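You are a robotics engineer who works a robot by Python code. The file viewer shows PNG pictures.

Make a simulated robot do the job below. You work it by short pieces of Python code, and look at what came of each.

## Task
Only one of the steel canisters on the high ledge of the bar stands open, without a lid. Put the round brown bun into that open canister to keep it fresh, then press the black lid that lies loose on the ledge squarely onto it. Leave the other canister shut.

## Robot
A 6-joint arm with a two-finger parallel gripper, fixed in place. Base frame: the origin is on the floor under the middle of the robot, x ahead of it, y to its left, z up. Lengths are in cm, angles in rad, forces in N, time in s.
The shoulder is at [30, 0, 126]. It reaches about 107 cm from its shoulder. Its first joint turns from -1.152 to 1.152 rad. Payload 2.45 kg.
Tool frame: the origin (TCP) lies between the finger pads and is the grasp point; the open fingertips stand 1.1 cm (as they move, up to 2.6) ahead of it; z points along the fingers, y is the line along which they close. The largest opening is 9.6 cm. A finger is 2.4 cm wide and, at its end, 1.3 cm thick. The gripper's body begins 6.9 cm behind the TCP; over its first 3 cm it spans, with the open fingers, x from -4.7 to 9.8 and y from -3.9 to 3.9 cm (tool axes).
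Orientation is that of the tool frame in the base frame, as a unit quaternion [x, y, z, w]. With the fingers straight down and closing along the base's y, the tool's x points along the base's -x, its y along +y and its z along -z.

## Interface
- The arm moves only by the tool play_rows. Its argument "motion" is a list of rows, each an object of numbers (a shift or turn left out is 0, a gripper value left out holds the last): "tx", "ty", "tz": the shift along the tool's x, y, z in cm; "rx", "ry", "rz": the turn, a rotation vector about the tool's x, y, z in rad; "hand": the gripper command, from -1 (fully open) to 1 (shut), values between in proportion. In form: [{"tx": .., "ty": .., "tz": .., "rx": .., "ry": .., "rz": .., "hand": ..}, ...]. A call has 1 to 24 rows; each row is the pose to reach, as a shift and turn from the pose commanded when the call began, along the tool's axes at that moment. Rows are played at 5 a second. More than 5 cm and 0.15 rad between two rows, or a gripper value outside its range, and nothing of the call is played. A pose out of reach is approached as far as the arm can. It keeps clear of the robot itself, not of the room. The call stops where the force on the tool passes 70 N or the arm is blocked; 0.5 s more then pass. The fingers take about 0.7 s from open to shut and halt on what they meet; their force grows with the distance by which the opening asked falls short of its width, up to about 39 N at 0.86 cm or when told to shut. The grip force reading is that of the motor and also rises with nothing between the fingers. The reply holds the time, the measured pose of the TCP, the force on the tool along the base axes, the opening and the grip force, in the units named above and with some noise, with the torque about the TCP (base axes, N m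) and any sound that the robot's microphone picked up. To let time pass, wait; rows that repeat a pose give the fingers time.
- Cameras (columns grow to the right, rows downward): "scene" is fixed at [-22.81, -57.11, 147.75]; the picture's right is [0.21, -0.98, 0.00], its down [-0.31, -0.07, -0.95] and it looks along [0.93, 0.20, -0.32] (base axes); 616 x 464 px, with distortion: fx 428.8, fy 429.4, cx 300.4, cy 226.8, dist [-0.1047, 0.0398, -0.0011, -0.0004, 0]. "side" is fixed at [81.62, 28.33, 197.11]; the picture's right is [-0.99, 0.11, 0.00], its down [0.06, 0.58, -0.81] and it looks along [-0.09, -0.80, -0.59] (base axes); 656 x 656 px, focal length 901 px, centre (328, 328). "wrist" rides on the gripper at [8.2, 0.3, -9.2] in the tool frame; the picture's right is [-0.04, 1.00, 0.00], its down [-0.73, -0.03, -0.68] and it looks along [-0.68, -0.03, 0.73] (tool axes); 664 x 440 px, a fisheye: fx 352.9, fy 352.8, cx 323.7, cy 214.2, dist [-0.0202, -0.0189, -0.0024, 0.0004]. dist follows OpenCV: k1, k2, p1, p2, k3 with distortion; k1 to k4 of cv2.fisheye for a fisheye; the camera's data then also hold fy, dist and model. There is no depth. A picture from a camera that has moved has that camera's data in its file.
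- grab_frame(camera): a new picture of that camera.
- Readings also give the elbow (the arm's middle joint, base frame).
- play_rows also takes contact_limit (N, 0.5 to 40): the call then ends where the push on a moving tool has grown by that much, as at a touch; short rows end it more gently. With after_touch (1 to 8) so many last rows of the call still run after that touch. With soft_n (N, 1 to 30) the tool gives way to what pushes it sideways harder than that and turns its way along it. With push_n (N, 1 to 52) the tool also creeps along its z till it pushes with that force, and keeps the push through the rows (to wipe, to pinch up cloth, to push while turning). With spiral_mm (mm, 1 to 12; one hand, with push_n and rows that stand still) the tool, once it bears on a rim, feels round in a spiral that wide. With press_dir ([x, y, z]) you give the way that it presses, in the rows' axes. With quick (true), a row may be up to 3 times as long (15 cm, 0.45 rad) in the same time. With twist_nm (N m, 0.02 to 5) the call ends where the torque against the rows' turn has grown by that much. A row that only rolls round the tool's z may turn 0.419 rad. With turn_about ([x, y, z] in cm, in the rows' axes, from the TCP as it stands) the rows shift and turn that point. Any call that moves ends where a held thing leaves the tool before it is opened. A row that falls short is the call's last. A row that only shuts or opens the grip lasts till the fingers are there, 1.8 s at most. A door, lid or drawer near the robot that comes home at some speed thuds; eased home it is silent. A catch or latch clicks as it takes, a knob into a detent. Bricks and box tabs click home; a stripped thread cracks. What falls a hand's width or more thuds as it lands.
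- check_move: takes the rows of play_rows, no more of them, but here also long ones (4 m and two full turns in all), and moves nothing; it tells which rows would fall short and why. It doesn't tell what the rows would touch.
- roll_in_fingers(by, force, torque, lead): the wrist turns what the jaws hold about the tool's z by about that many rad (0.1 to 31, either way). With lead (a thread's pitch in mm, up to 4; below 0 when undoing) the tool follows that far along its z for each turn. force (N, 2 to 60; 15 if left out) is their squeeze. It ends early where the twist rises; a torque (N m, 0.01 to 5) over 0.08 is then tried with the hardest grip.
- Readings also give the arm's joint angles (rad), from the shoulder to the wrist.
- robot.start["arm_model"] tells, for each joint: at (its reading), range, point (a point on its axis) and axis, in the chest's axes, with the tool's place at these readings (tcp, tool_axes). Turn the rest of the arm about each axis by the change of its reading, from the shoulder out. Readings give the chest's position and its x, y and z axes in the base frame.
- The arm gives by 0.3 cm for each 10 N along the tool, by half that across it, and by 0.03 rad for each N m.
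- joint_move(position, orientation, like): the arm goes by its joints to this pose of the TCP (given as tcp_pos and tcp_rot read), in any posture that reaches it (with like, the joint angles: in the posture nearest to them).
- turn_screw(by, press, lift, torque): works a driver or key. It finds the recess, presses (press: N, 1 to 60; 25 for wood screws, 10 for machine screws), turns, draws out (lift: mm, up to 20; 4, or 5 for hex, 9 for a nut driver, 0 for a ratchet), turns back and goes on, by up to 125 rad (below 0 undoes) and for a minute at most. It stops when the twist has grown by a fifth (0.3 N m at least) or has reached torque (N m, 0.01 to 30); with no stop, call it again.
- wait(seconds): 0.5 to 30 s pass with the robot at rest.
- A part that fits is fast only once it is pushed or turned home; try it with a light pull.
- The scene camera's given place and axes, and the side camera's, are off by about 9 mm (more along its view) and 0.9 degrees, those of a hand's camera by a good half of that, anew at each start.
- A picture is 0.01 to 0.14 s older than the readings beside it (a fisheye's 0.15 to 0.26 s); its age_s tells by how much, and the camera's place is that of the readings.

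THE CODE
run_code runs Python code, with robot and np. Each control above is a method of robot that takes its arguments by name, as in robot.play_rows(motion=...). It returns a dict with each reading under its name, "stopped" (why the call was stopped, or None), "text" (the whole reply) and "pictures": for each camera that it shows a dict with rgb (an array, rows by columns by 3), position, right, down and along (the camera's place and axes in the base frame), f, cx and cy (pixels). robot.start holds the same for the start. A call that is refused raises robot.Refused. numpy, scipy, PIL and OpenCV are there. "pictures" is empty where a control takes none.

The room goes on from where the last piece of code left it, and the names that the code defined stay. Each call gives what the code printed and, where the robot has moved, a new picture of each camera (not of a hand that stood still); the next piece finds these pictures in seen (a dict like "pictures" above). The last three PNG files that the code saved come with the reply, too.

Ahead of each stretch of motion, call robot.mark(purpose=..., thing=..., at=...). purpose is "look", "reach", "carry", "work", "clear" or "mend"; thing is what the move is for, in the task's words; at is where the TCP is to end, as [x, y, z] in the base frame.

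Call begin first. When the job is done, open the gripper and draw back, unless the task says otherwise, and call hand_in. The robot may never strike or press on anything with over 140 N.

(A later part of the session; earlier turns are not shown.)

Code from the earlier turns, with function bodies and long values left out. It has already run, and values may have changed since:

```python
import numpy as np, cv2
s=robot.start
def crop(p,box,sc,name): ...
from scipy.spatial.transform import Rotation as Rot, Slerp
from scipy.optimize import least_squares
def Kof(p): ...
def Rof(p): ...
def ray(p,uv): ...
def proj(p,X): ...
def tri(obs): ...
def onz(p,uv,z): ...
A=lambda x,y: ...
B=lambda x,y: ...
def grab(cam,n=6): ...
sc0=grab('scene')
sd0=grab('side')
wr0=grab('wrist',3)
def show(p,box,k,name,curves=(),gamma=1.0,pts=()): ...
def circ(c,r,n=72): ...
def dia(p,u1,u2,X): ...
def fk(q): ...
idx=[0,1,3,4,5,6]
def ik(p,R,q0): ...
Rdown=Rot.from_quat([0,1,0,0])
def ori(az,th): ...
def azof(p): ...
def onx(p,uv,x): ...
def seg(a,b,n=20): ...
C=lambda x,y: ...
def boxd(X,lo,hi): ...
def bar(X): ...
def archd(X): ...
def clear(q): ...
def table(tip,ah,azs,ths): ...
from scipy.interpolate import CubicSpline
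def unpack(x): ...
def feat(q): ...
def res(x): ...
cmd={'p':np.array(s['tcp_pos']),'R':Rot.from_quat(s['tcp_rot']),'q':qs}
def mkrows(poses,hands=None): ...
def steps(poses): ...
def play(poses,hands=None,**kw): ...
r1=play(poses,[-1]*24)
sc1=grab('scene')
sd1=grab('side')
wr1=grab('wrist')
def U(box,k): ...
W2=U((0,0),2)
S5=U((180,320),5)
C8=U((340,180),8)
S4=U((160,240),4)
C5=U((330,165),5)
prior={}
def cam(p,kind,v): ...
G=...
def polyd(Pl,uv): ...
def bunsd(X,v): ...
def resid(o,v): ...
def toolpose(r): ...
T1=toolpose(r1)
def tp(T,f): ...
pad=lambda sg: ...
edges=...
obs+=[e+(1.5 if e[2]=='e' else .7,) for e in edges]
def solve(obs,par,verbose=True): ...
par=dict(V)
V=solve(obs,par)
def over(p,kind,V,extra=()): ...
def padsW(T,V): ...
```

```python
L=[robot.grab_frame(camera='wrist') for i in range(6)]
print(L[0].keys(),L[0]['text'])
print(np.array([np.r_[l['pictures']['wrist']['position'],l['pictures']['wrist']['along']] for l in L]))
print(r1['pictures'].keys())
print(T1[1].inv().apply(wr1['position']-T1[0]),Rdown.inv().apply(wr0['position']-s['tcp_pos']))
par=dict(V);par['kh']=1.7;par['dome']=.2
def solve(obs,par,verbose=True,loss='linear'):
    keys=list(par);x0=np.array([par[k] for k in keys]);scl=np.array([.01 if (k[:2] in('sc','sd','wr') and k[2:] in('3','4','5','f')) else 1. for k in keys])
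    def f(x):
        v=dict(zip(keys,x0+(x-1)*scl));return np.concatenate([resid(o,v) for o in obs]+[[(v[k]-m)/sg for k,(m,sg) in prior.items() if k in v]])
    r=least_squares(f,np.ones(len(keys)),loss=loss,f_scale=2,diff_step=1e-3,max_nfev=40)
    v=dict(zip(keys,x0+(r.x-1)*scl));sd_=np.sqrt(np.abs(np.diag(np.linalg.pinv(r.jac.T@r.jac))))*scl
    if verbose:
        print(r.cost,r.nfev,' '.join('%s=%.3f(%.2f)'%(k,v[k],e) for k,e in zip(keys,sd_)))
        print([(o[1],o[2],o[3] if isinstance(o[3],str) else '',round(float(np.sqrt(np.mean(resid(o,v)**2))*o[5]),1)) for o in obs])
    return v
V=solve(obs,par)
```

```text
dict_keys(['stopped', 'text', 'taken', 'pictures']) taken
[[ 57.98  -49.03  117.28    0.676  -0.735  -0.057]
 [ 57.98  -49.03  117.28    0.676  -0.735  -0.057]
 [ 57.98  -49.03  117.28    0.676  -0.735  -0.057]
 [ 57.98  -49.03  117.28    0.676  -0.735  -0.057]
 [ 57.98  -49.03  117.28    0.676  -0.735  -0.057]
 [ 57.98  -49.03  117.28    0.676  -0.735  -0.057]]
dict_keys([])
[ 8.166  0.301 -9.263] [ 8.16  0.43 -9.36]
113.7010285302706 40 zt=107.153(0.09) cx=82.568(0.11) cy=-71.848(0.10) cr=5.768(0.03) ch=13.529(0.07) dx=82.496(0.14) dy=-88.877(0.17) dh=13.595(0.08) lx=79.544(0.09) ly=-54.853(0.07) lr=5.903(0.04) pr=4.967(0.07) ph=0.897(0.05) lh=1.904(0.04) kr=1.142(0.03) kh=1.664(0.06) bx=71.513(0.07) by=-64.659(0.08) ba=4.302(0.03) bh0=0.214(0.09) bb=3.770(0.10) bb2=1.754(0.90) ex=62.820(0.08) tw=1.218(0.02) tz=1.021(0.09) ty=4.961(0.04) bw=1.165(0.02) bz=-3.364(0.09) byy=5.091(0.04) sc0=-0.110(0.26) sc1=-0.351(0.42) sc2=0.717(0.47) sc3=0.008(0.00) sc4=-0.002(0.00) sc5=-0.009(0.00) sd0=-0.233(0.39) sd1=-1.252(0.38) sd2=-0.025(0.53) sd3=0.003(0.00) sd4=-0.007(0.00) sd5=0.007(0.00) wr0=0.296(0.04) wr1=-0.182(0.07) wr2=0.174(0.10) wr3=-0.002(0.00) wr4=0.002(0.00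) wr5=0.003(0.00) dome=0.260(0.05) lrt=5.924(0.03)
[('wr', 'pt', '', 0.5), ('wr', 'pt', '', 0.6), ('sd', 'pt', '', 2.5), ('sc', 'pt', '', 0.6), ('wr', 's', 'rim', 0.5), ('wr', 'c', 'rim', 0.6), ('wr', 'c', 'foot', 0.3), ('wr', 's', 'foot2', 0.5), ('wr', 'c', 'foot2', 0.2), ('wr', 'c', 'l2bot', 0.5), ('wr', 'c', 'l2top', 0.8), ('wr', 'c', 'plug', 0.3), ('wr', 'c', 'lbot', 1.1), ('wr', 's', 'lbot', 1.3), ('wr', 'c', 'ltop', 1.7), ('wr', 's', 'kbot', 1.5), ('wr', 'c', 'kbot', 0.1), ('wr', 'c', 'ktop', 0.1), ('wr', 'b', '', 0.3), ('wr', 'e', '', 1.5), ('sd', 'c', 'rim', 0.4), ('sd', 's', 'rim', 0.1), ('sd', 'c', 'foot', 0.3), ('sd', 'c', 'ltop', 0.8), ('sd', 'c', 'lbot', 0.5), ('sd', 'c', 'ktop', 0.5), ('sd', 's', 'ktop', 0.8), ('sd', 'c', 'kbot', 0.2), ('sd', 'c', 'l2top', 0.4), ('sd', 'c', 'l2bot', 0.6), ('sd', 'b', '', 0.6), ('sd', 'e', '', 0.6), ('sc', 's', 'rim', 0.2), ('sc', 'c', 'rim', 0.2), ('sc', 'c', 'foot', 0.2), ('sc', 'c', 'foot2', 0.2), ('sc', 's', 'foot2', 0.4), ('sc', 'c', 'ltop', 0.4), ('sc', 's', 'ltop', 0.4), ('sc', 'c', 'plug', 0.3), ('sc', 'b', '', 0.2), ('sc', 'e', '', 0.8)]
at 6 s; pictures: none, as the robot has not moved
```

```python
def bar(X): return np.minimum(boxd(X,[62.8,-165,103.5],[95,200,107.15]),boxd(X,[65.5,-165,0],[95,200,104]))
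def spath(way,n,ease=True):
    """way: list of (p,R) after the present pose"""
    L=[(cmd['p'],cmd['R'])]+list(way);Pp=np.array([l[0] for l in L],float)
    d=np.r_[0,np.cumsum([max(np.linalg.norm(b[0]-np.array(a[0])),15*(a[1].inv()*b[1]).magnitude(),1e-3) for a,b in zip(L,L[1:])])]
    W=np.array([(cmd['R'].inv()*l[1]).as_rotvec() for l in L])
    c=CubicSpline(d,np.c_[Pp,W],bc_type='natural')
    t=np.arange(1,n+1)/n
    if ease: t=.4*t+.6*(.5-.5*np.cos(np.pi*t))
    return [(x[:3],cmd['R']*Rot.from_rotvec(x[3:])) for x in c(t*d[-1])]
def vet(poses):
    q=cmd['q']
    for p,R in poses:
        q,e=ik(p,R,q);print(np.round(p,1),q[idx].round(2),round(e,2),np.round(clear(q)[:3],1))
    print(steps(poses).max(0))
def fwd(az): return np.array([np.cos(np.radians(az)),np.sin(np.radians(az)),0])
def bunpose(V,az,th,h):
    R=ori(az,th);corner=np.array([V['bx'],V['by'],V['zt']+h])-.35*fwd(az)
    return corner-R.apply([1.2,0,1.4]),R
g=bunpose(V,-40,33,3.6);print(g[0],bunpose(V,-40,29,.2)[0])
poses=spath([(np.array([69.6,-62.4,114.6]),ori(-42,38)),g],6);vet(poses+[bunpose(V,-40,29,.2)])
c=robot.check_move(motion=mkrows(poses));print(c['text'])
if 'every row' in c['text']:
    robot.mark(purpose='reach',thing='round brown bun',at=[float(x) for x in g[0]])
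    r2=play(poses);T2=toolpose(r2)
    sc2=grab('scene');sd2=grab('side');wr2=grab('wrist')
    show(wr2,(0,0,664,440),2,'a.png',over(wr2,'wr',V,[circ([V['bx'],V['by'],V['zt']+.3],4.3)]),gamma=.8)
    show(sd2,(190,350,430,560),5,'b.png',[(proj(cam(sd2,'sd',V),e),'blue') for e in padsW(T2,V)],gamma=.8)
    show(sc2,(330,160,480,290),8,'c.png',[(proj(cam(sc2,'sc',V),e),'blue') for e in padsW(T2,V)],gamma=.8)
```

```text
[ 71.432 -64.591 112.581] [ 71.529 -64.673 109.16 ]
[ 67.1 -59.1 115.8] [ 1.07  0.8   1.91  0.21 -1.97 -0.13] 0.0 [11.6 17.   7.1]
[ 68.  -60.3 115.5] [ 1.07  0.83  1.84  0.21 -1.97 -0.15] 0.0 [11.1 16.4  6.8]
[ 69.1 -61.8 115. ] [ 1.07  0.86  1.76  0.22 -1.96 -0.17] 0.0 [10.5 15.6  6.2]
[ 70.1 -63.1 114.1] [ 1.06  0.89  1.68  0.22 -1.95 -0.2 ] 0.0 [ 9.9 14.9  5.4]
[ 70.9 -64.  113.2] [ 1.06  0.91  1.61  0.21 -1.94 -0.22] 0.0 [ 9.4 14.4  4.4]
[ 71.4 -64.6 112.6] [ 1.06  0.93  1.56  0.21 -1.93 -0.23] 0.0 [ 9.1 14.1  3.9]
[ 71.5 -64.7 109.2] [ 1.05  0.9   1.52  0.18 -1.94 -0.24] 0.0 [ 8.1 14.2  0.5]
[3.424 0.07 ]
every row is in reach
time_s: 7.6
tcp_pos: [71.42, -64.45, 112.87]
tcp_rot: [0.327, 0.901, -0.096, 0.268]
wrist_force: [1.2, 0.3, 0.6]
ft_torque: [0.02, 0.0, 0.0]
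width: 9.59
gripper_force: 0.0
joint angles: [1.058, 0.925, 0.0, 1.573, 0.209, -1.944, -0.229]
elbow: [48.89, -33.05, 102.71]
joints allow a turn about the tool's z of: [3.142, -2.793]
chest position: [30.27, -0.15, 125.87]
chest axes: [[1.0, 0.0, -0.0018], [0.0, 1.0, 0.001], [0.0018, -0.001, 1.0]]
err [-0.012  0.141  0.289] [ 0.001 -0.003  0.003]
at 8 s; pictures: scene, wrist, side, a.png, b.png, c.png
```

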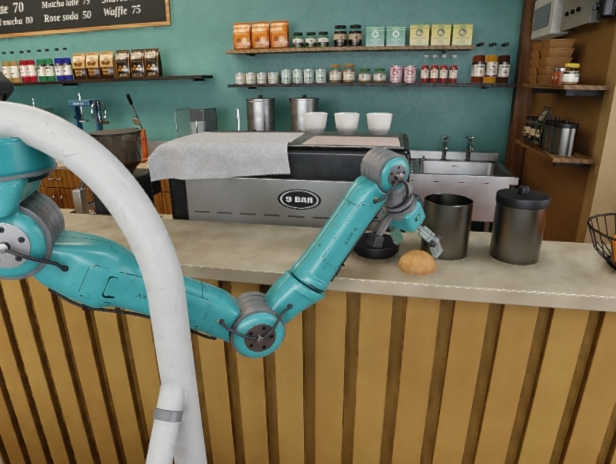

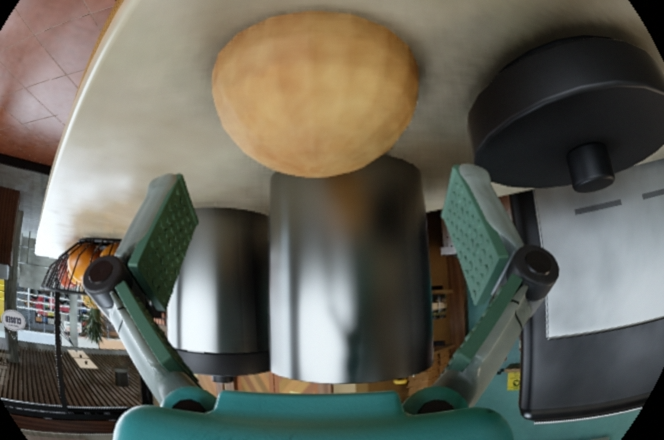

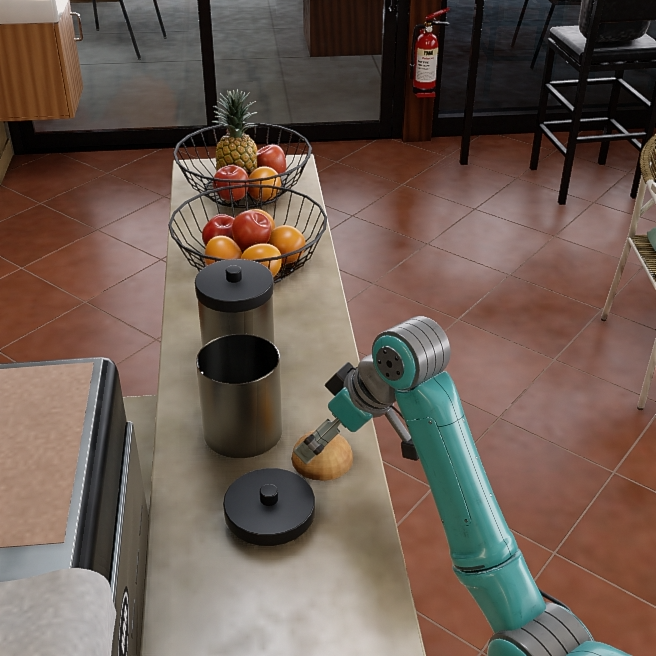

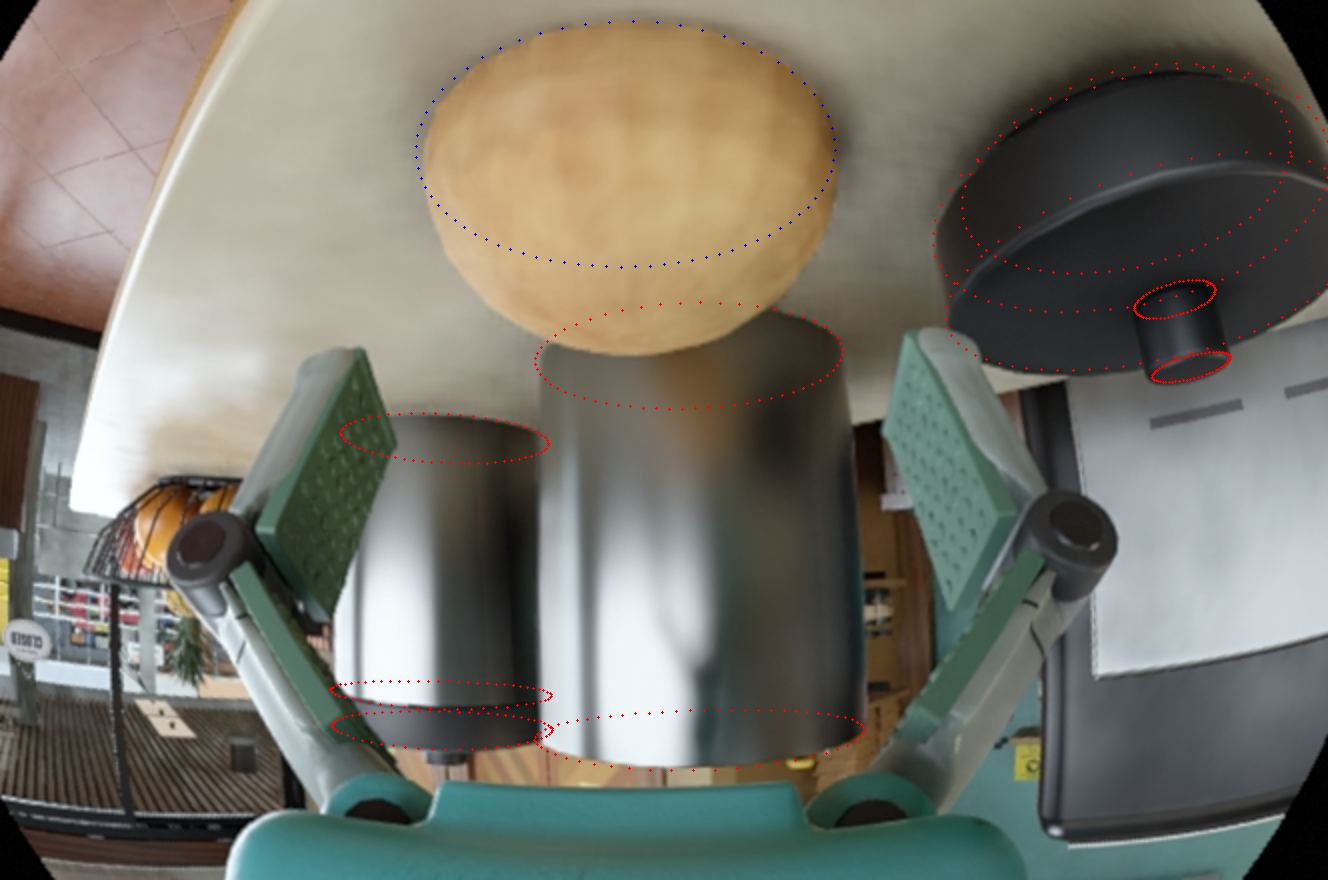

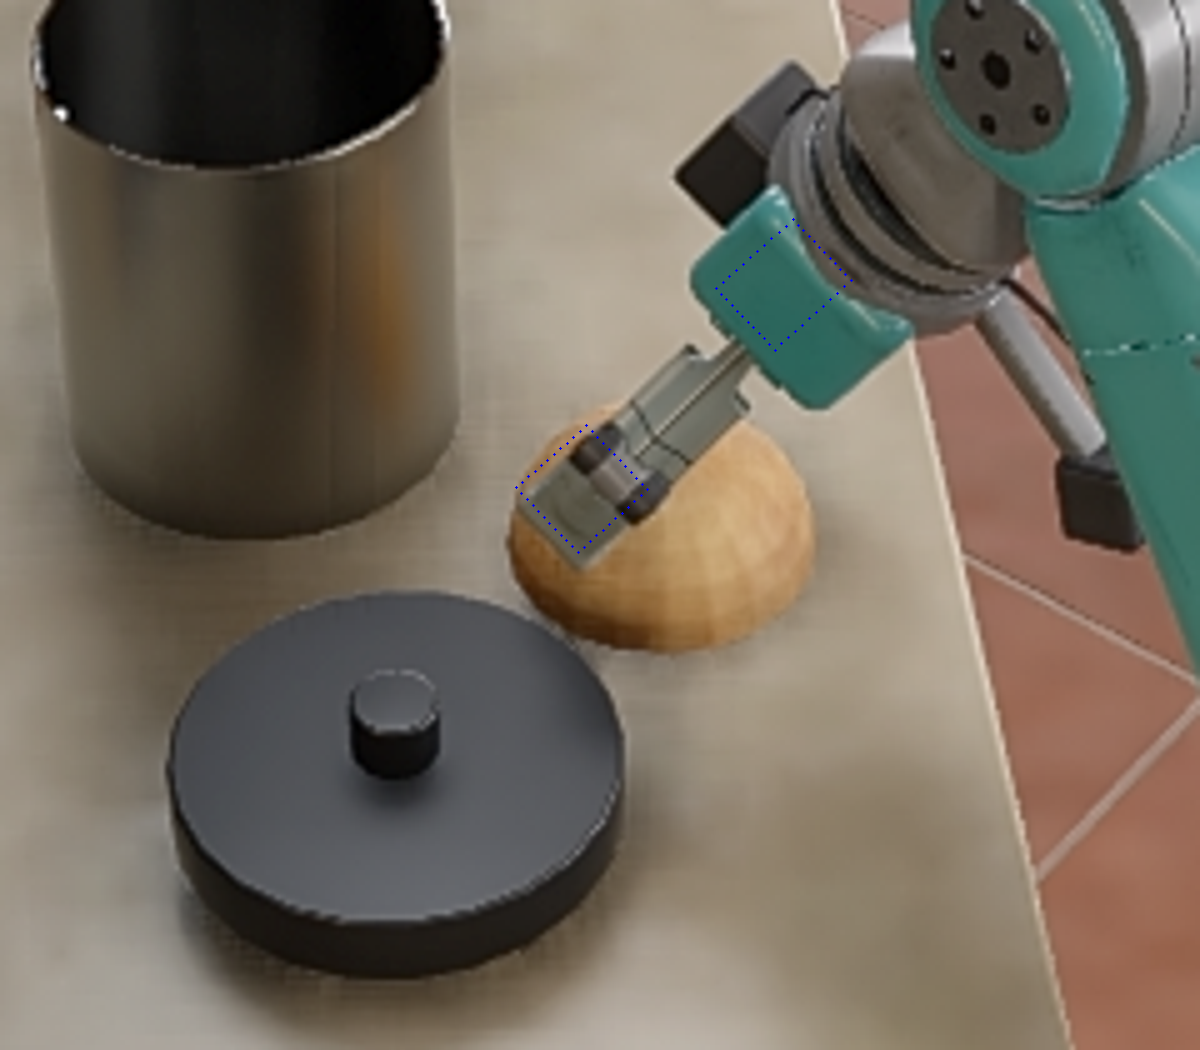

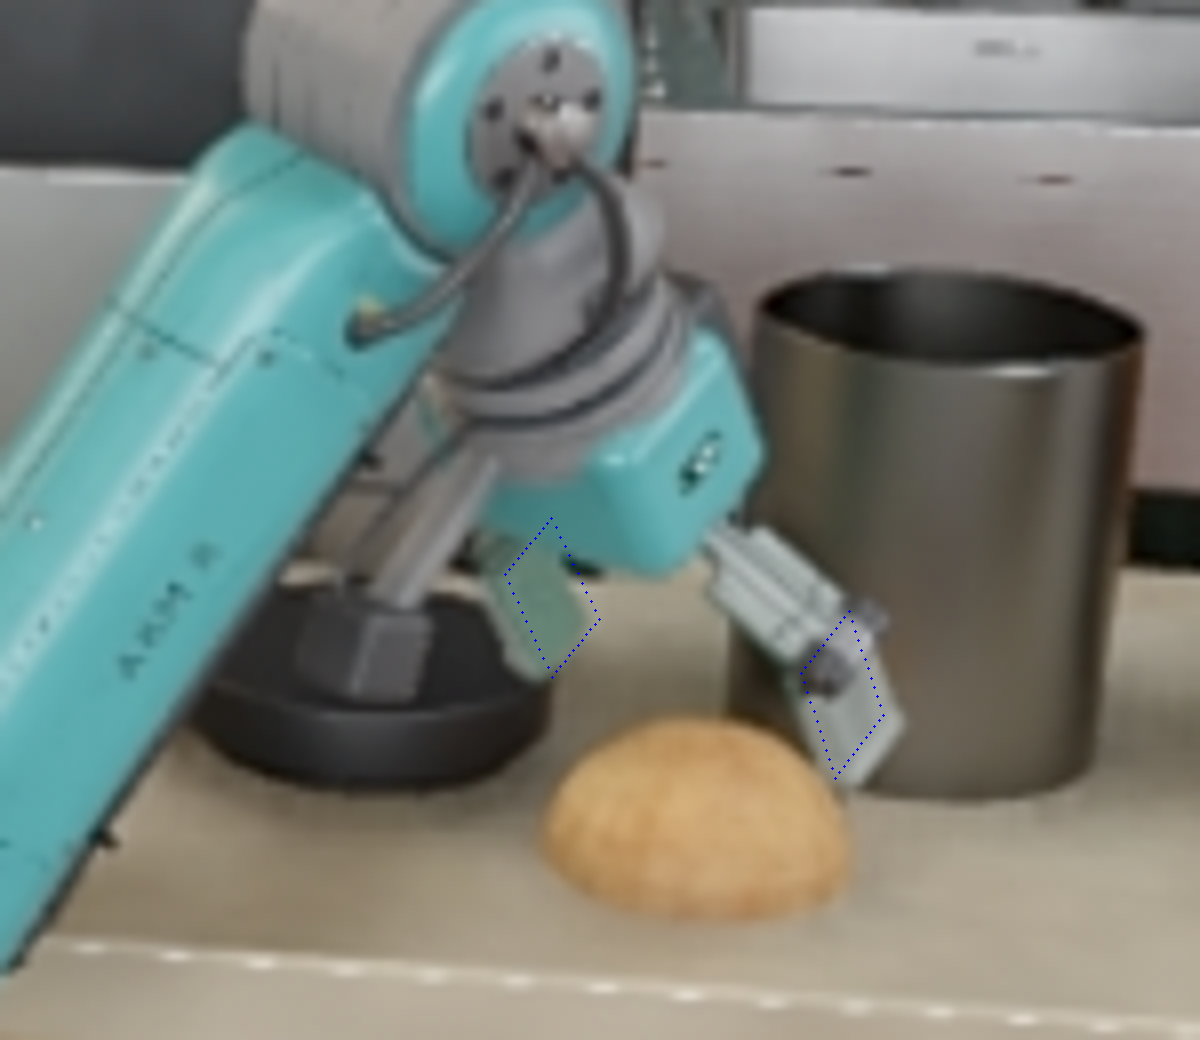

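```python
e2=[(wr2,'wr','b',None,W2([(424,160),(433,115),(465,72),(530,35),(630,20),(720,35),(790,73),(828,120),(838,165),(828,225),(790,287),(720,339),(640,355),(560,343),(490,302),(443,235)])),
(wr2,'wr','s','rim',W2([(540,420),(539,560),(540,680),(850,400),(860,550),(864,680)])),
(wr2,'wr','c','rim',W2([(570,753),(620,764),(680,767),(750,764),(840,745)])),
(wr2,'wr','c','foot',W2([(800,317),(830,333)])),
(wr2,'wr','c','foot2',W2([(420,415),(470,417),(520,427)])),
(wr2,'wr','c','l2bot',W2([(400,705),(440,707)])),(wr2,'wr','c','l2top',W2([(400,747),(490,749)])),
(wr2,'wr','c','plug',W2([(1050,110),(1110,82),(1170,70),(1215,73)])),
(wr2,'wr','c','lbot',W2([(944,216),(975,165),(1290,103)])),
(wr2,'wr','c','ltop',W2([(1020,373),(1100,374),(1260,331),(1310,300)])),
(wr2,'wr','s','kbot',W2([(1140,345),(1224,325)])),
(wr2,'wr','e',None,W2([(228,50),(172,170),(122,300)]))]
obs=obs[:42]+[e+(1.5 if e[2]=='e' else .7,) for e in e2]
obs+=[(sd2,'sd','pt',tp(T2,lambda v:pad(1)(v)[:2]),U((190,350),5)([(584,571),(518,502)]),.7),(sc2,'sc','pt',tp(T2,lambda v:pad(1)(v)[:2]),U((330,160),8)([(550,680),(598,622)]),.8)]
obs+=[(wr2,'wr','pt',tp(T2,pad(-1)),obs[0][4],1.),(wr2,'wr','pt',tp(T2,pad(1)),obs[1][4],1.)]
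# the highlight on the lid's rounded edge is not the true edge
obs[14]=obs[14][:4]+(obs[14][4][:6],.7)
def cam(p,kind,v):
    q=dict(p);R=Rof(p);Uu,_,Vt=np.linalg.svd(R);R=Uu@Vt
    q['position']=p['position']+R.T@np.array([v[kind+str(i)] for i in range(3)])
    R2=Rot.from_rotvec([v[kind+str(i)] for i in range(3,6)]).as_matrix()@R
    k=1+v.get(kind+'f',0);q['fy']=p.get('fy',p['f'])*k;q['f']=p['f']*k
    q['right'],q['down'],q['along']=R2;return q
par=dict(V)
for c_ in('sc','sd','wr'): par[c_+'f']=0;prior[c_+'f']=(0,.01)
V2=solve(obs,par)
print(T2[1].inv().apply(wr2['position']-T2[0]))
```

```text
184.9410790374199 40 zt=106.872(0.06) cx=83.093(0.07) cy=-71.961(0.05) cr=5.823(0.03) ch=13.739(0.05) dx=83.173(0.10) dy=-89.247(0.12) dh=13.722(0.07) lx=79.878(0.05) ly=-54.711(0.04) lr=5.974(0.03) pr=4.984(0.06) ph=0.966(0.04) lh=2.034(0.03) kr=1.176(0.02) kh=1.700(0.06) bx=71.780(0.04) by=-64.738(0.04) ba=4.350(0.02) bh0=0.103(0.06) bb=3.964(0.07) bb2=2.148(0.97) ex=63.209(0.05) tw=1.253(0.01) tz=1.264(0.07) ty=5.098(0.02) bw=1.200(0.01) bz=-3.246(0.07) byy=5.236(0.03) sc0=-0.163(0.21) sc1=-0.267(0.42) sc2=0.101(0.59) sc3=0.007(0.00) sc4=-0.001(0.00) sc5=-0.008(0.00) sd0=-0.088(0.19) sd1=-1.353(0.38) sd2=-0.292(0.60) sd3=0.003(0.00) sd4=-0.002(0.00) sd5=0.014(0.00) wr0=0.147(0.03) wr1=-0.346(0.05) wr2=-0.094(0.09) wr3=-0.001(0.00) wr4=-0.010(0.00) wr5=0.000(0.00) dome=0.136(0.05) lrt=5.917(0.03) scf=-0.002(0.01) sdf=-0.009(0.01) wrf=0.008(0.00)
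[('wr', 'pt', '', 0.5), ('wr', 'pt', '', 0.6), ('sd', 'pt', '', 2.3), ('sc', 'pt', '', 0.7), ('wr', 's', 'rim', 0.8), ('wr', 'c', 'rim', 0.5), ('wr', 'c', 'foot', 0.4), ('wr', 's', 'foot2', 0.5), ('wr', 'c', 'foot2', 0.3), ('wr', 'c', 'l2bot', 0.1), ('wr', 'c', 'l2top', 0.5), ('wr', 'c', 'plug', 0.9), ('wr', 'c', 'lbot', 1.0), ('wr', 's', 'lbot', 0.9), ('wr', 'c', 'ltop', 0.8), ('wr', 's', 'kbot', 1.0), ('wr', 'c', 'kbot', 0.1), ('wr', 'c', 'ktop', 0.4), ('wr', 'b', '', 0.4), ('wr', 'e', '', 4.6), ('sd', 'c', 'rim', 0.4), ('sd', 's', 'rim', 0.3), ('sd', 'c', 'foot', 0.3), ('sd', 'c', 'ltop', 0.7), ('sd', 'c', 'lbot', 0.5), ('sd', 'c', 'ktop', 0.6), ('sd', 's', 'ktop', 0.6), ('sd', 'c', 'kbot', 0.4), ('sd', 'c', 'l2top', 0.5), ('sd', 'c', 'l2bot', 0.3), ('sd', 'b', '', 0.8), ('sd', 'e', '', 1.7), ('sc', 's', 'rim', 0.2), ('sc', 'c', 'rim', 0.2), ('sc', 'c', 'foot', 0.4), ('sc', 'c', 'foot2', 0.3), ('sc', 's', 'foot2', 0.4), ('sc', 'c', 'ltop', 0.4), ('sc', 's', 'ltop', 0.2), ('sc', 'c', 'plug', 0.5), ('sc', 'b', '', 0.2), ('sc', 'e', '', 0.9), ('wr', 'b', '', 1.1), ('wr', 's', 'rim', 0.7), ('wr', 'c', 'rim', 0.5), ('wr', 'c', 'foot', 0.3), ('wr', 'c', 'foot2', 0.2), ('wr', 'c', 'l2bot', 0.2), ('wr', 'c', 'l2top', 0.2), ('wr', 'c', 'plug', 1.2), ('wr', 'c', 'lbot', 1.4), ('wr', 'c', 'ltop', 0.9), ('wr', 's', 'kbot', 0.7), ('wr', 'e', '', 3.9), ('sd', 'pt', '', 2.0), ('sc', 'pt', '', 0.1), ('wr', 'pt', '', 0.5), ('wr', 'pt', '', 0.8)]
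[ 8.177  0.345 -9.348]
at 8 s; pictures: none, as the robot has not moved
```

```python
obs=[o[:5]+(6.,) if o[2]=='e' else o for o in obs]
def solve(obs,par,verbose=True,it=8):
    keys=list(par);x=np.array([par[k] for k in keys],float);scl=np.array([.01 if (k[:2] in('sc','sd','wr') and k[2:] in('3','4','5','f')) else 1. for k in keys])
    def f(x):
        v=dict(zip(keys,x));return np.concatenate([resid(o,v) for o in obs]+[[(v[k]-m)/sg for k,(m,sg) in prior.items() if k in v]])
    for n in range(it):
        r=f(x);J=np.array([(f(x+.01*scl*e)-r)/.01 for e in np.eye(len(x))]).T
        w=1/np.sqrt(np.maximum(1,np.abs(r)/2));Jw=J*w[:,None]
        H=Jw.T@Jw;dx=-np.linalg.solve(H+.3*np.eye(len(x)),Jw.T@(r*w));x=x+dx*scl
    v=dict(zip(keys,x));sd_=np.sqrt(np.abs(np.diag(np.linalg.pinv(H))))*scl
    if verbose:
        print(.5*(f(x)**2).sum(),np.abs(dx).max(),' '.join('%s=%.3f(%.2f)'%(k,v[k],e) for k,e in zip(keys,sd_)))
        print([(i,o[1],o[2],o[3] if isinstance(o[3],str) else '',round(float(np.sqrt(np.mean(resid(o,v)**2))*o[5]),1)) for i,o in enumerate(obs) if np.sqrt(np.mean(resid(o,v)**2))*o[5]>.8])
    return v
V3=solve(obs,V2)
print(resid(obs[2],V3)*.7)
```

```text
158.524035626812 0.17485285564866174 zt=106.917(0.06) cx=83.059(0.07) cy=-71.861(0.05) cr=5.809(0.03) ch=13.693(0.05) dx=83.189(0.10) dy=-89.129(0.12) dh=13.690(0.07) lx=79.868(0.05) ly=-54.670(0.04) lr=5.982(0.03) pr=5.087(0.06) ph=0.906(0.04) lh=2.030(0.03) kr=1.180(0.02) kh=1.692(0.06) bx=71.784(0.05) by=-64.737(0.04) ba=4.393(0.02) bh0=-0.070(0.10) bb=4.102(0.10) bb2=2.006(1.00) ex=63.210(0.14) tw=1.257(0.01) tz=1.250(0.06) ty=5.098(0.02) bw=1.204(0.01) bz=-3.257(0.06) byy=5.252(0.03) sc0=-0.014(0.21) sc1=-0.149(0.42) sc2=0.071(0.59) sc3=0.007(0.00) sc4=0.001(0.00) sc5=-0.006(0.00) sd0=0.038(0.13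) sd1=-0.814(0.38) sd2=-0.298(0.60) sd3=-0.000(0.00) sd4=-0.001(0.00) sd5=0.013(0.00) wr0=0.106(0.03) wr1=-0.352(0.04) wr2=-0.153(0.09) wr3=-0.001(0.00) wr4=-0.013(0.00) wr5=0.002(0.00) dome=0.139(0.05) lrt=5.924(0.03) scf=0.000(0.01) sdf=-0.008(0.01) wrf=0.009(0.00)
[(2, 'sd', 'pt', '', 2.8), (11, 'wr', 'c', 'plug', 0.9), (12, 'wr', 'c', 'lbot', 1.1), (13, 'wr', 's', 'lbot', 0.8), (14, 'wr', 'c', 'ltop', 0.8), (15, 'wr', 's', 'kbot', 1.1), (19, 'wr', 'e', '', 5.0), (31, 'sd', 'e', '', 1.5), (41, 'sc', 'e', '', 1.0), (42, 'wr', 'b', '', 1.1), (49, 'wr', 'c', 'plug', 1.2), (50, 'wr', 'c', 'lbot', 1.4), (51, 'wr', 'c', 'ltop', 1.0), (53, 'wr', 'e', '', 4.0), (54, 'sd', 'pt', '', 2.4)]
[ 0.488 -3.583  0.914 -4.292]
at 8 s; pictures: none, as the robot has not moved
```

```python
outer=lambda sg:(lambda v:[[v['ow'],sg*v['oy'],v['oz']],[-v['ow'],sg*v['oy'],v['oz']]])
obs[2]=(sd1,'sd','pt',tp(T1,outer(1)),obs[2][4],.7);obs[54]=(sd2,'sd','pt',tp(T2,outer(1)),obs[54][4],.7)
obs[3]=(sc1,'sc','pt',tp(T1,outer(-1)),obs[3][4],.8)
obs[55]=(sc2,'sc','pt',tp(T2,outer(-1)),U((330,160),8)([(855,790),(907,725)]),.8)
par=dict(V3,ow=1.2,oy=5.9,oz=1.,bh0=.3);prior.update(ow=(1.2,.1),oy=(5.9,.3),oz=(1,.15),ty=(4.8,.05),byy=(4.93,.1),bh0=(.3,.15))
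V4=solve(obs,par)
```

```text
93.76519484710568 0.14533035027266536 zt=106.886(0.06) cx=83.380(0.08) cy=-72.053(0.05) cr=5.822(0.03) ch=13.714(0.05) dx=83.502(0.11) dy=-89.336(0.12) dh=13.707(0.07) lx=80.195(0.06) ly=-54.854(0.04) lr=6.024(0.03) pr=5.108(0.06) ph=0.907(0.04) lh=2.035(0.03) kr=1.190(0.02) kh=1.681(0.06) bx=72.082(0.05) by=-65.011(0.05) ba=4.373(0.02) bh0=0.106(0.06) bb=3.946(0.07) bb2=2.294(0.96) ex=63.504(0.14) tw=1.201(0.01) tz=1.026(0.06) ty=4.866(0.02) bw=1.144(0.01) bz=-3.286(0.06) byy=5.008(0.03) sc0=0.805(0.19) sc1=0.232(0.43) sc2=-0.134(0.59) sc3=0.003(0.00) sc4=0.006(0.00) sc5=-0.005(0.00) sd0=-0.182(0.14) sd1=-0.371(0.38) sd2=-0.346(0.60) sd3=-0.004(0.00) sd4=-0.000(0.00) sd5=0.011(0.00) wr0=0.043(0.03) wr1=-0.182(0.04) wr2=0.389(0.09) wr3=-0.005(0.00) wr4=-0.017(0.00) wr5=0.003(0.00) dome=0.161(0.05) lrt=5.953(0.03) scf=0.002(0.01) sdf=-0.006(0.01) wrf=0.000(0.00) ow=1.258(0.04) oy=5.989(0.10) oz=0.993(0.12)
[(12, 'wr', 'c', 'lbot', 1.1), (13, 'wr', 's', 'lbot', 1.0), (15, 'wr', 's', 'kbot', 0.9), (19, 'wr', 'e', '', 5.0), (31, 'sd', 'e', '', 1.3), (41, 'sc', 'e', '', 1.2), (42, 'wr', 'b', '', 1.1), (49, 'wr', 'c', 'plug', 1.1), (50, 'wr', 'c', 'lbot', 1.3), (53, 'wr', 'e', '', 4.0)]
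at 8 s; pictures: none, as the robot has not moved
```

```python
V=V4;off=np.array([-.05,.17,.29])
hv=lambda w:float(1-2*w/9.6)
g=bunpose(V,-40,29,.3);m_=bunpose(V,-40,31,2.0)
poses=spath([(m_[0]-off,m_[1]),(g[0]-off,g[1])],6);vet(poses)
robot.mark(purpose='reach',thing='round brown bun',at=[float(x) for x in g[0]])
r3=play(poses,contact_limit=6)
if r3['stopped'] is None:
    r3=play([poses[-1]],[hv(8.15)])
T3=toolpose(r3)
sc3=grab('scene');sd3=grab('side');wr3=grab('wrist')
show(wr3,(0,0,664,440),2,'a.png',over(wr3,'wr',V,[circ([V['bx'],V['by'],V['zt']+.3],4.37)]),gamma=.8)
show(sd3,(190,350,430,560),5,'b.png',gamma=.8)
show(sc3,(330,160,480,290),8,'c.png',gamma=.8)
```

```text
[ 71.6 -64.7 112.2] [ 1.05  0.92  1.55  0.2  -1.93 -0.23] 0.0 [ 8.9 14.   3.5]
[ 71.8 -64.9 111.5] [ 1.05  0.92  1.54  0.2  -1.92 -0.23] 0.0 [ 8.6 14.   2.8]
[ 72.  -65.1 110.7] [ 1.05  0.92  1.52  0.19 -1.91 -0.24] 0.0 [ 8.3 13.9  2. ]
[ 72.1 -65.2 109.9] [ 1.05  0.92  1.5   0.18 -1.91 -0.24] 0.0 [ 8.1 13.9  1.2]
[ 72.2 -65.2 109.1] [ 1.04  0.91  1.49  0.18 -1.91 -0.24] 0.0 [ 7.9 13.9  0.4]
[ 72.1 -65.2 108.7] [ 1.04  0.91  1.49  0.18 -1.91 -0.25] 0.0 [ 7.7 13.9  0. ]
[0.872 0.016]
time_s: 9.7
tcp_pos: [71.98, -65.25, 108.69]
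tcp_rot: [0.333, 0.909, -0.083, 0.235]
wrist_force: [0.1, -0.2, 0.0]
ft_torque: [-0.03, 0.0, -0.05]
width: 9.59
gripper_force: 0.0
joint angles: [1.049, 0.906, 0.0, 1.499, 0.185, -1.922, -0.243]
elbow: [48.49, -32.44, 101.77]
joints allow a turn about the tool's z of: [3.142, -2.618]
chest position: [30.27, -0.15, 125.87]
chest axes: [[1.0, 0.0, -0.0018], [0.0, 1.0, 0.001], [0.0018, -0.001, 1.0]]
err [-0.168 -0.055 -0.012] [ 0.006 -0.002 -0.003]
time_s: 10.7
tcp_pos: [71.92, -65.08, 109.08]
tcp_rot: [0.332, 0.91, -0.085, 0.235]
wrist_force: [-2.2, 2.1, 8.1]
mean force: [-1.5, 0.78, 4.97]
ft_torque: [0.04, 0.05, -0.01]
width: 8.04
gripper_force: 2.8
joint angles: [1.047, 0.909, 0.0, 1.504, 0.178, -1.925, -0.244]
elbow: [48.85, -32.75, 101.97]
joints allow a turn about the tool's z of: [3.142, -2.618]
chest position: [30.25, -0.11, 125.88]
chest axes: [[1.0, 0.0, -0.0016], [0.0, 1.0, 0.0007], [0.0016, -0.0007, 1.0]]
err [-0.228  0.115  0.378] [ 0.002  0.    -0.001]
at 11 s; pictures: scene, wrist, side, a.png, b.png, c.png
```

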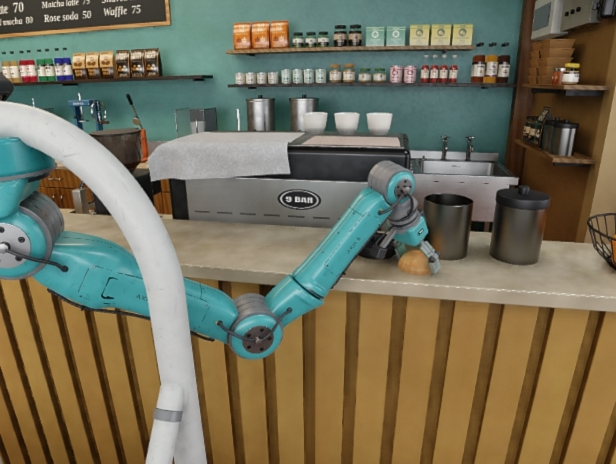

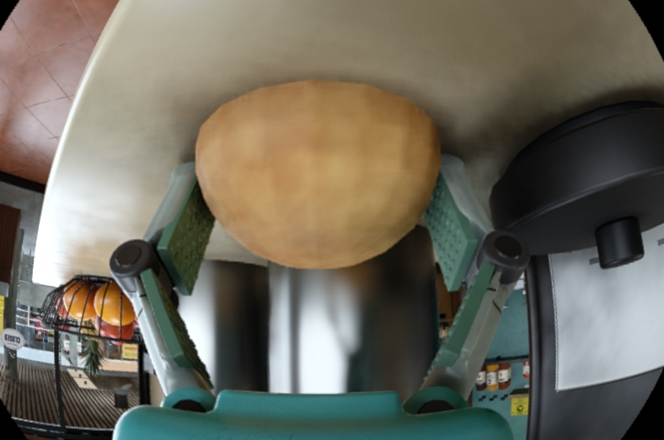

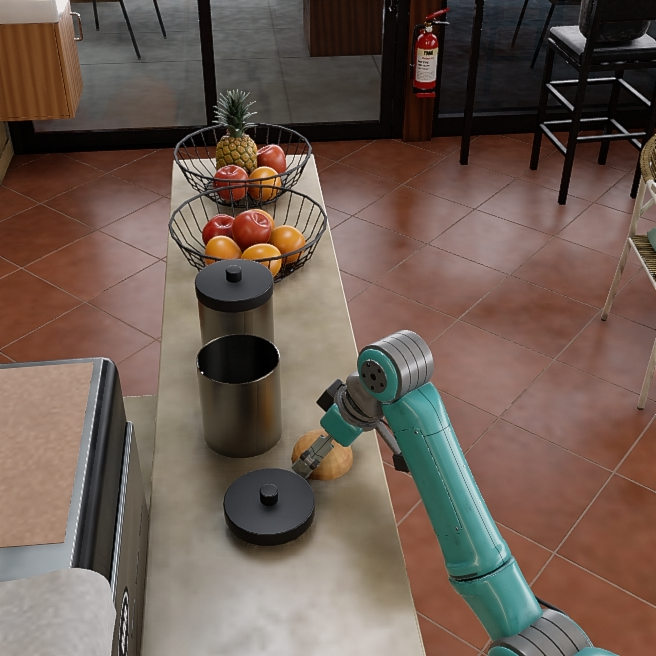

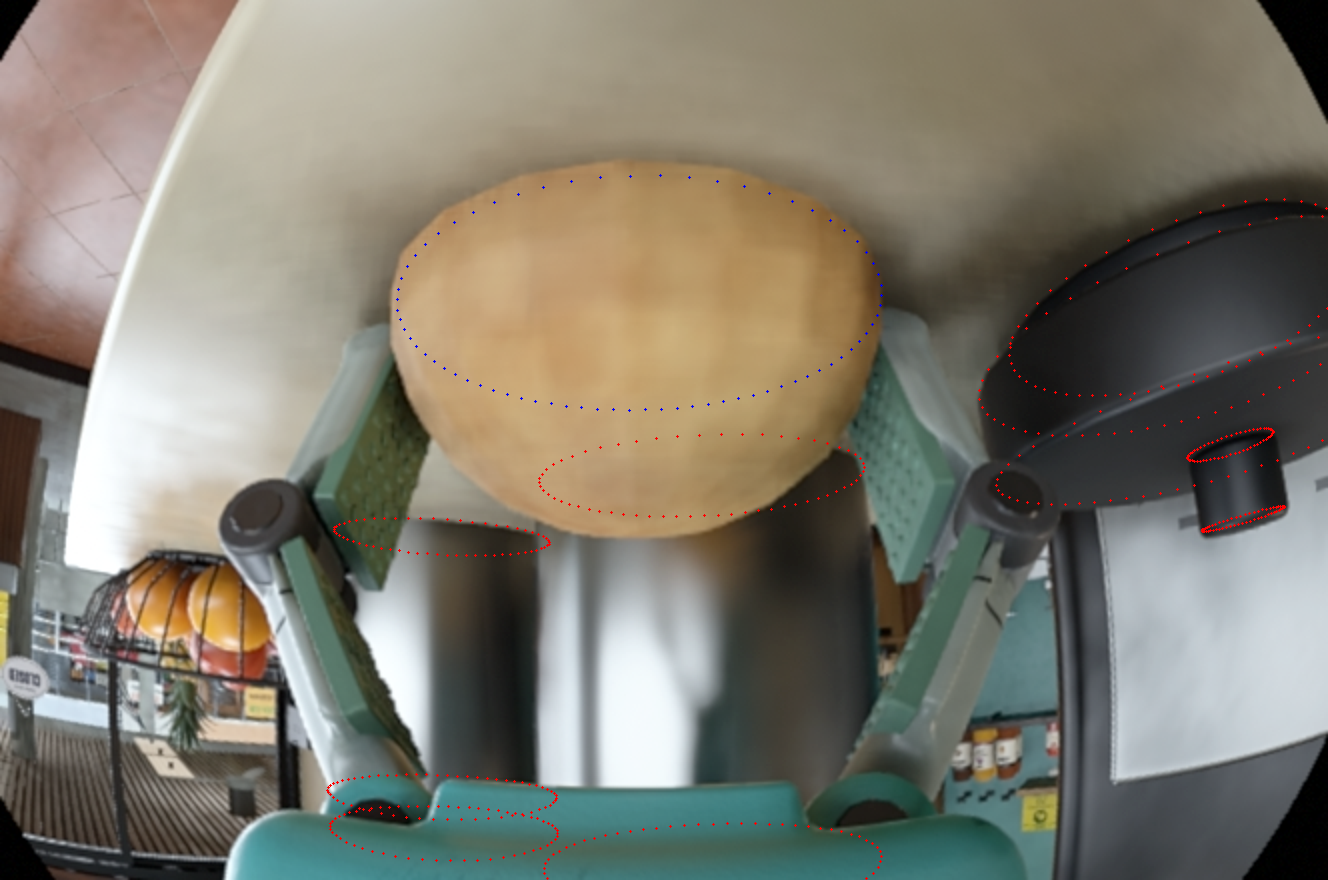

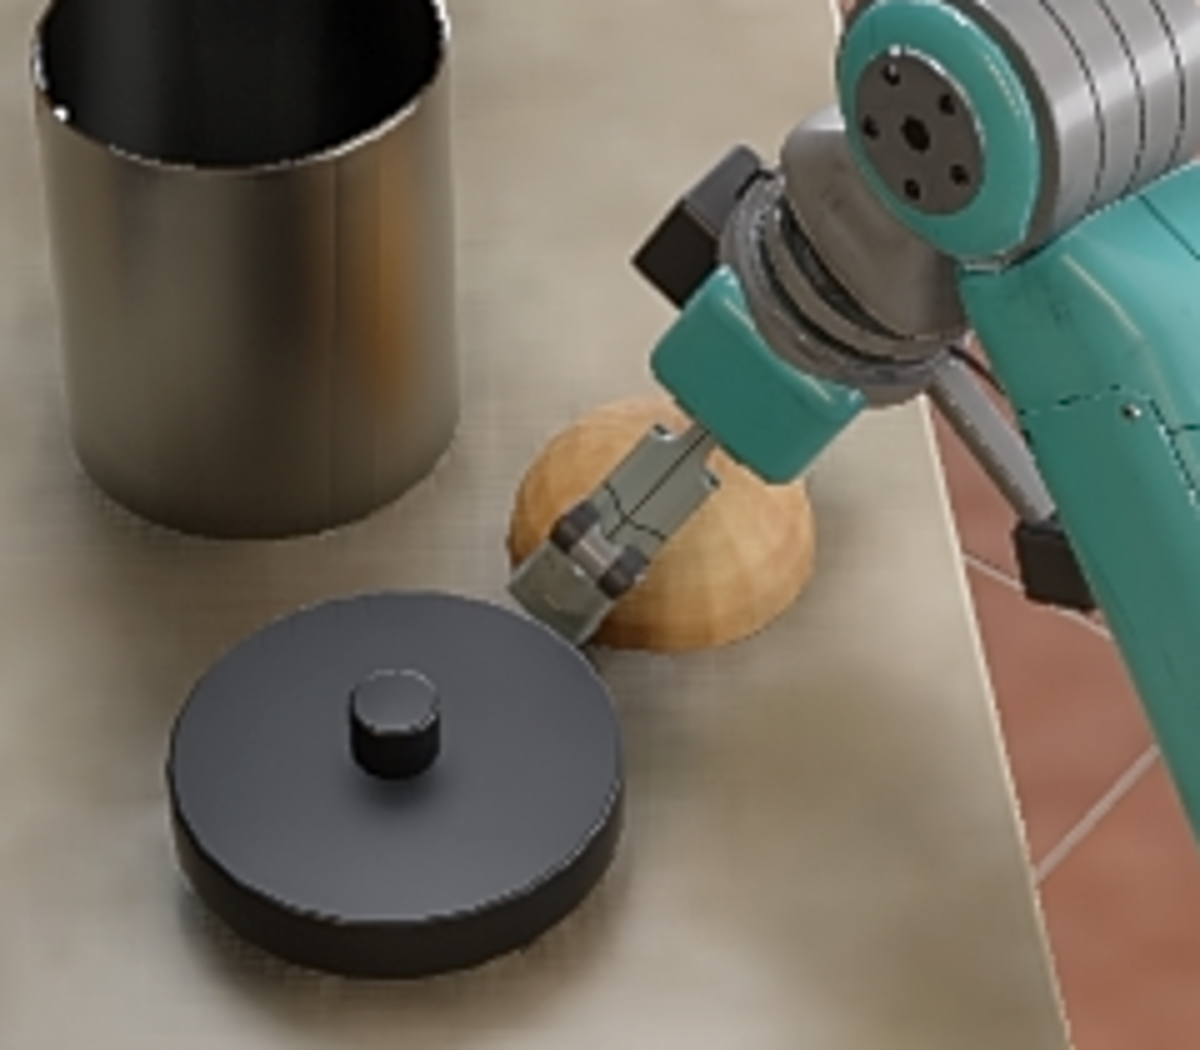

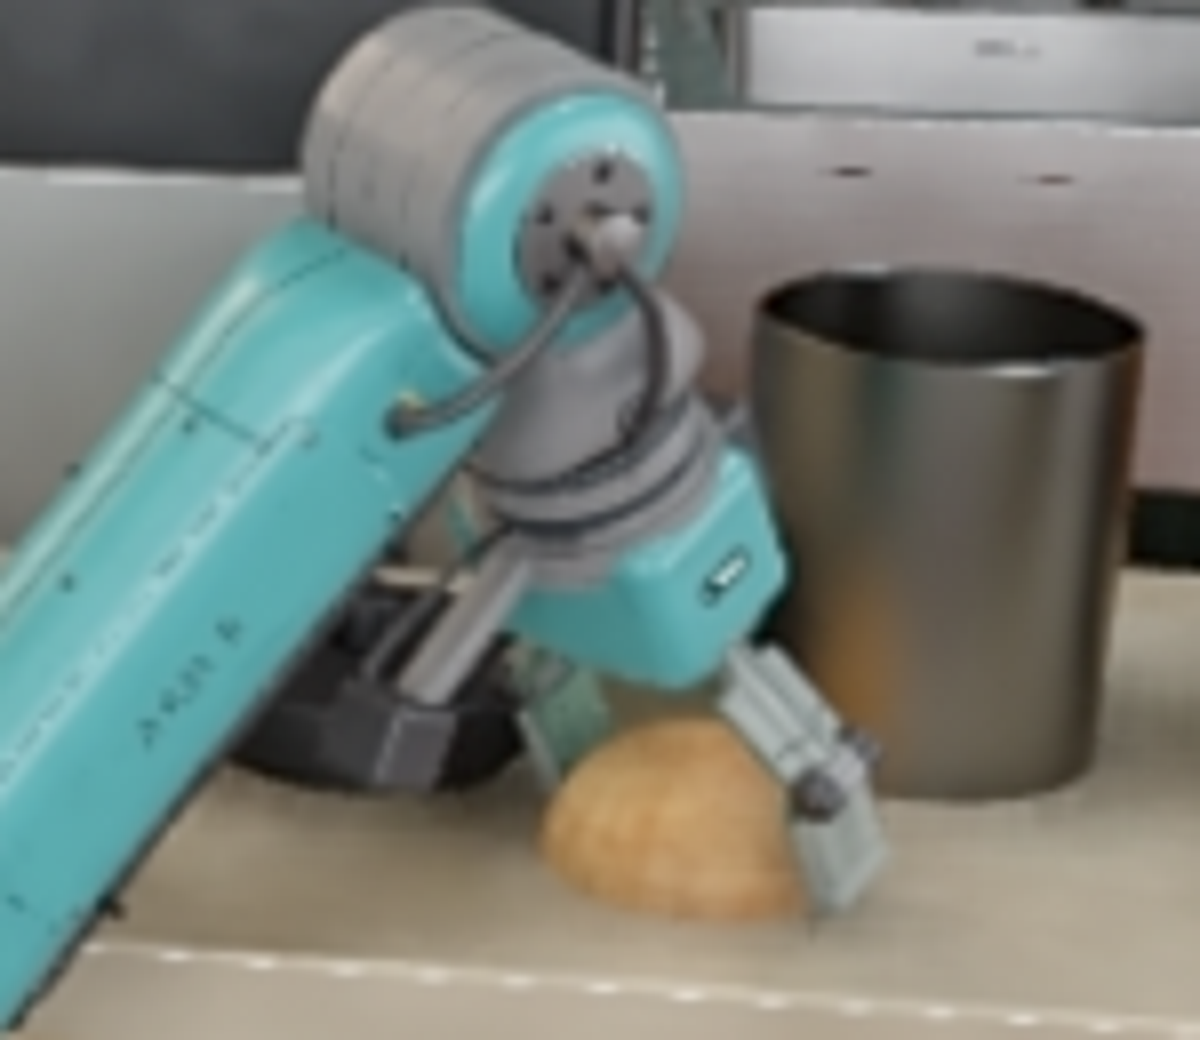

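```python
r4=play([(cmd['p']+[-.05,.05,.3],cmd['R'])],[hv(7.7)])
T4=toolpose(r4)
wr4=grab('wrist',2)
show(wr4,(80,40,580,340),2.4,'a.png',gamma=.8)
```

```text
time_s: 11.1
tcp_pos: [72.04, -64.99, 109.2]
tcp_rot: [0.332, 0.91, -0.085, 0.235]
wrist_force: [-1.5, 1.8, 2.7]
ft_torque: [0.06, 0.03, -0.01]
width: 7.64
gripper_force: 1.1
joint angles: [1.047, 0.911, 0.0, 1.504, 0.178, -1.929, -0.243]
elbow: [48.84, -32.7, 101.86]
joints allow a turn about the tool's z of: [3.142, -2.618]
chest position: [30.26, -0.13, 125.87]
chest axes: [[1.0, 0.0, -0.0017], [0.0, 1.0, 0.0008], [0.0017, -0.0008, 1.0]]
err [-0.058  0.155  0.198] [ 0.002  0.    -0.001]
at 11 s; pictures: scene, wrist, side, a.png
```

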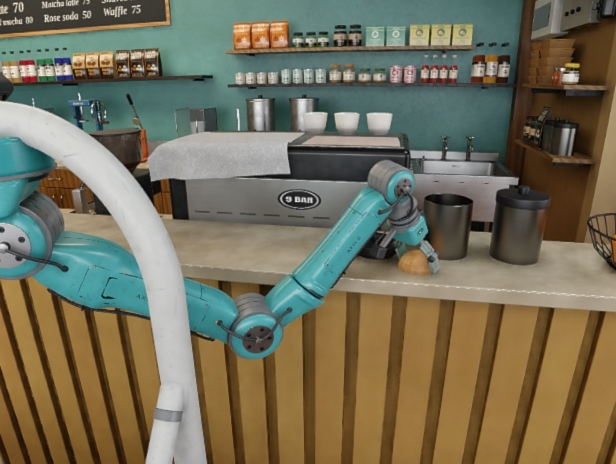

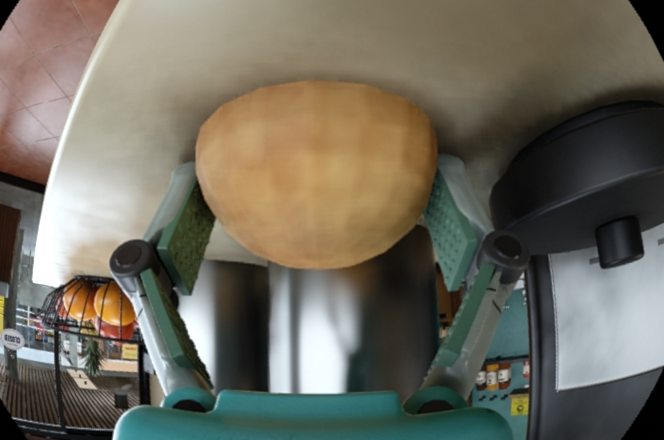

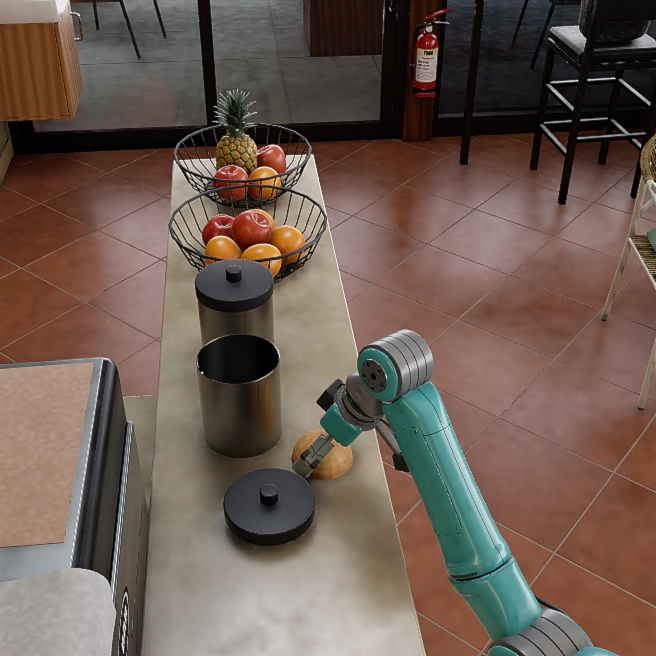

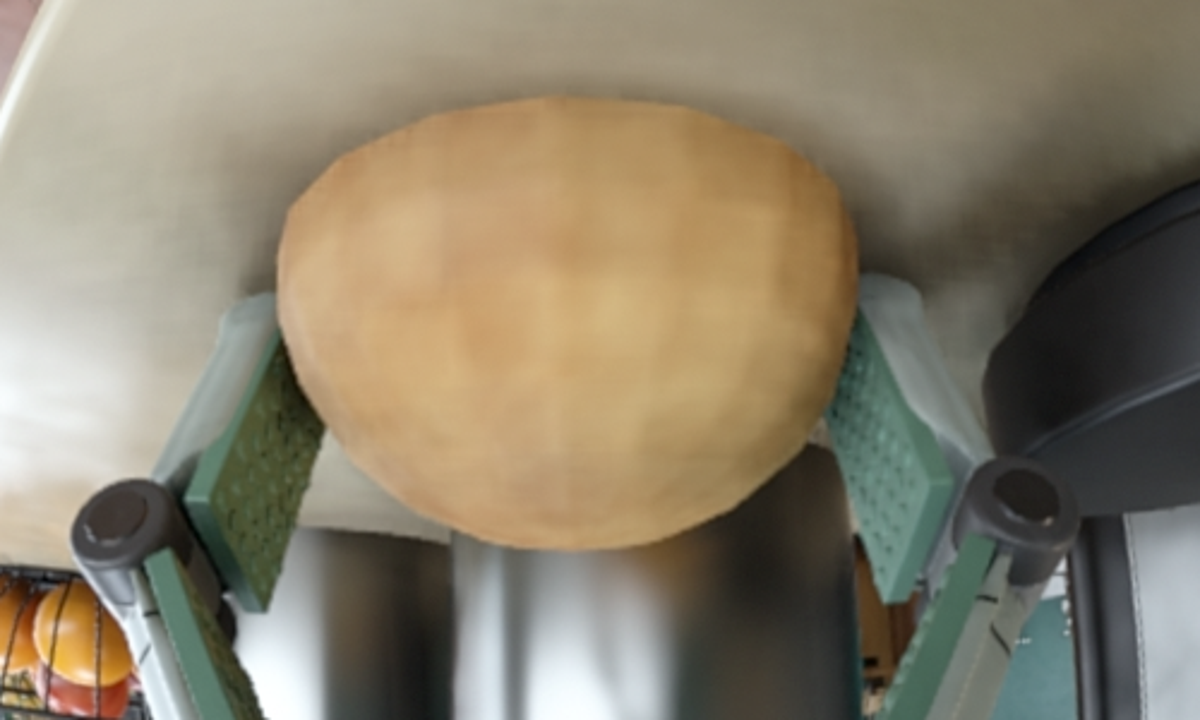

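```python
import time
wr4b=grab('wrist',2);sd4=grab('side',3);sc4=grab('scene',3)
print(wr4b['age_s'],wr4b['position'],wr4['position'],wr3['position'])
show(wr4b,(80,40,580,340),2.4,'a.png',gamma=.8)
show(sd4,(270,400,370,500),10,'b.png',gamma=.8)
show(sc4,(380,225,460,285),14,'c.png',gamma=.8)
```

```text
0.211 [ 63.29 -57.31 113.27] [ 63.29 -57.31 113.27] [ 63.17 -57.28 113.26]
at 11 s; pictures: a.png, b.png, c.png
```

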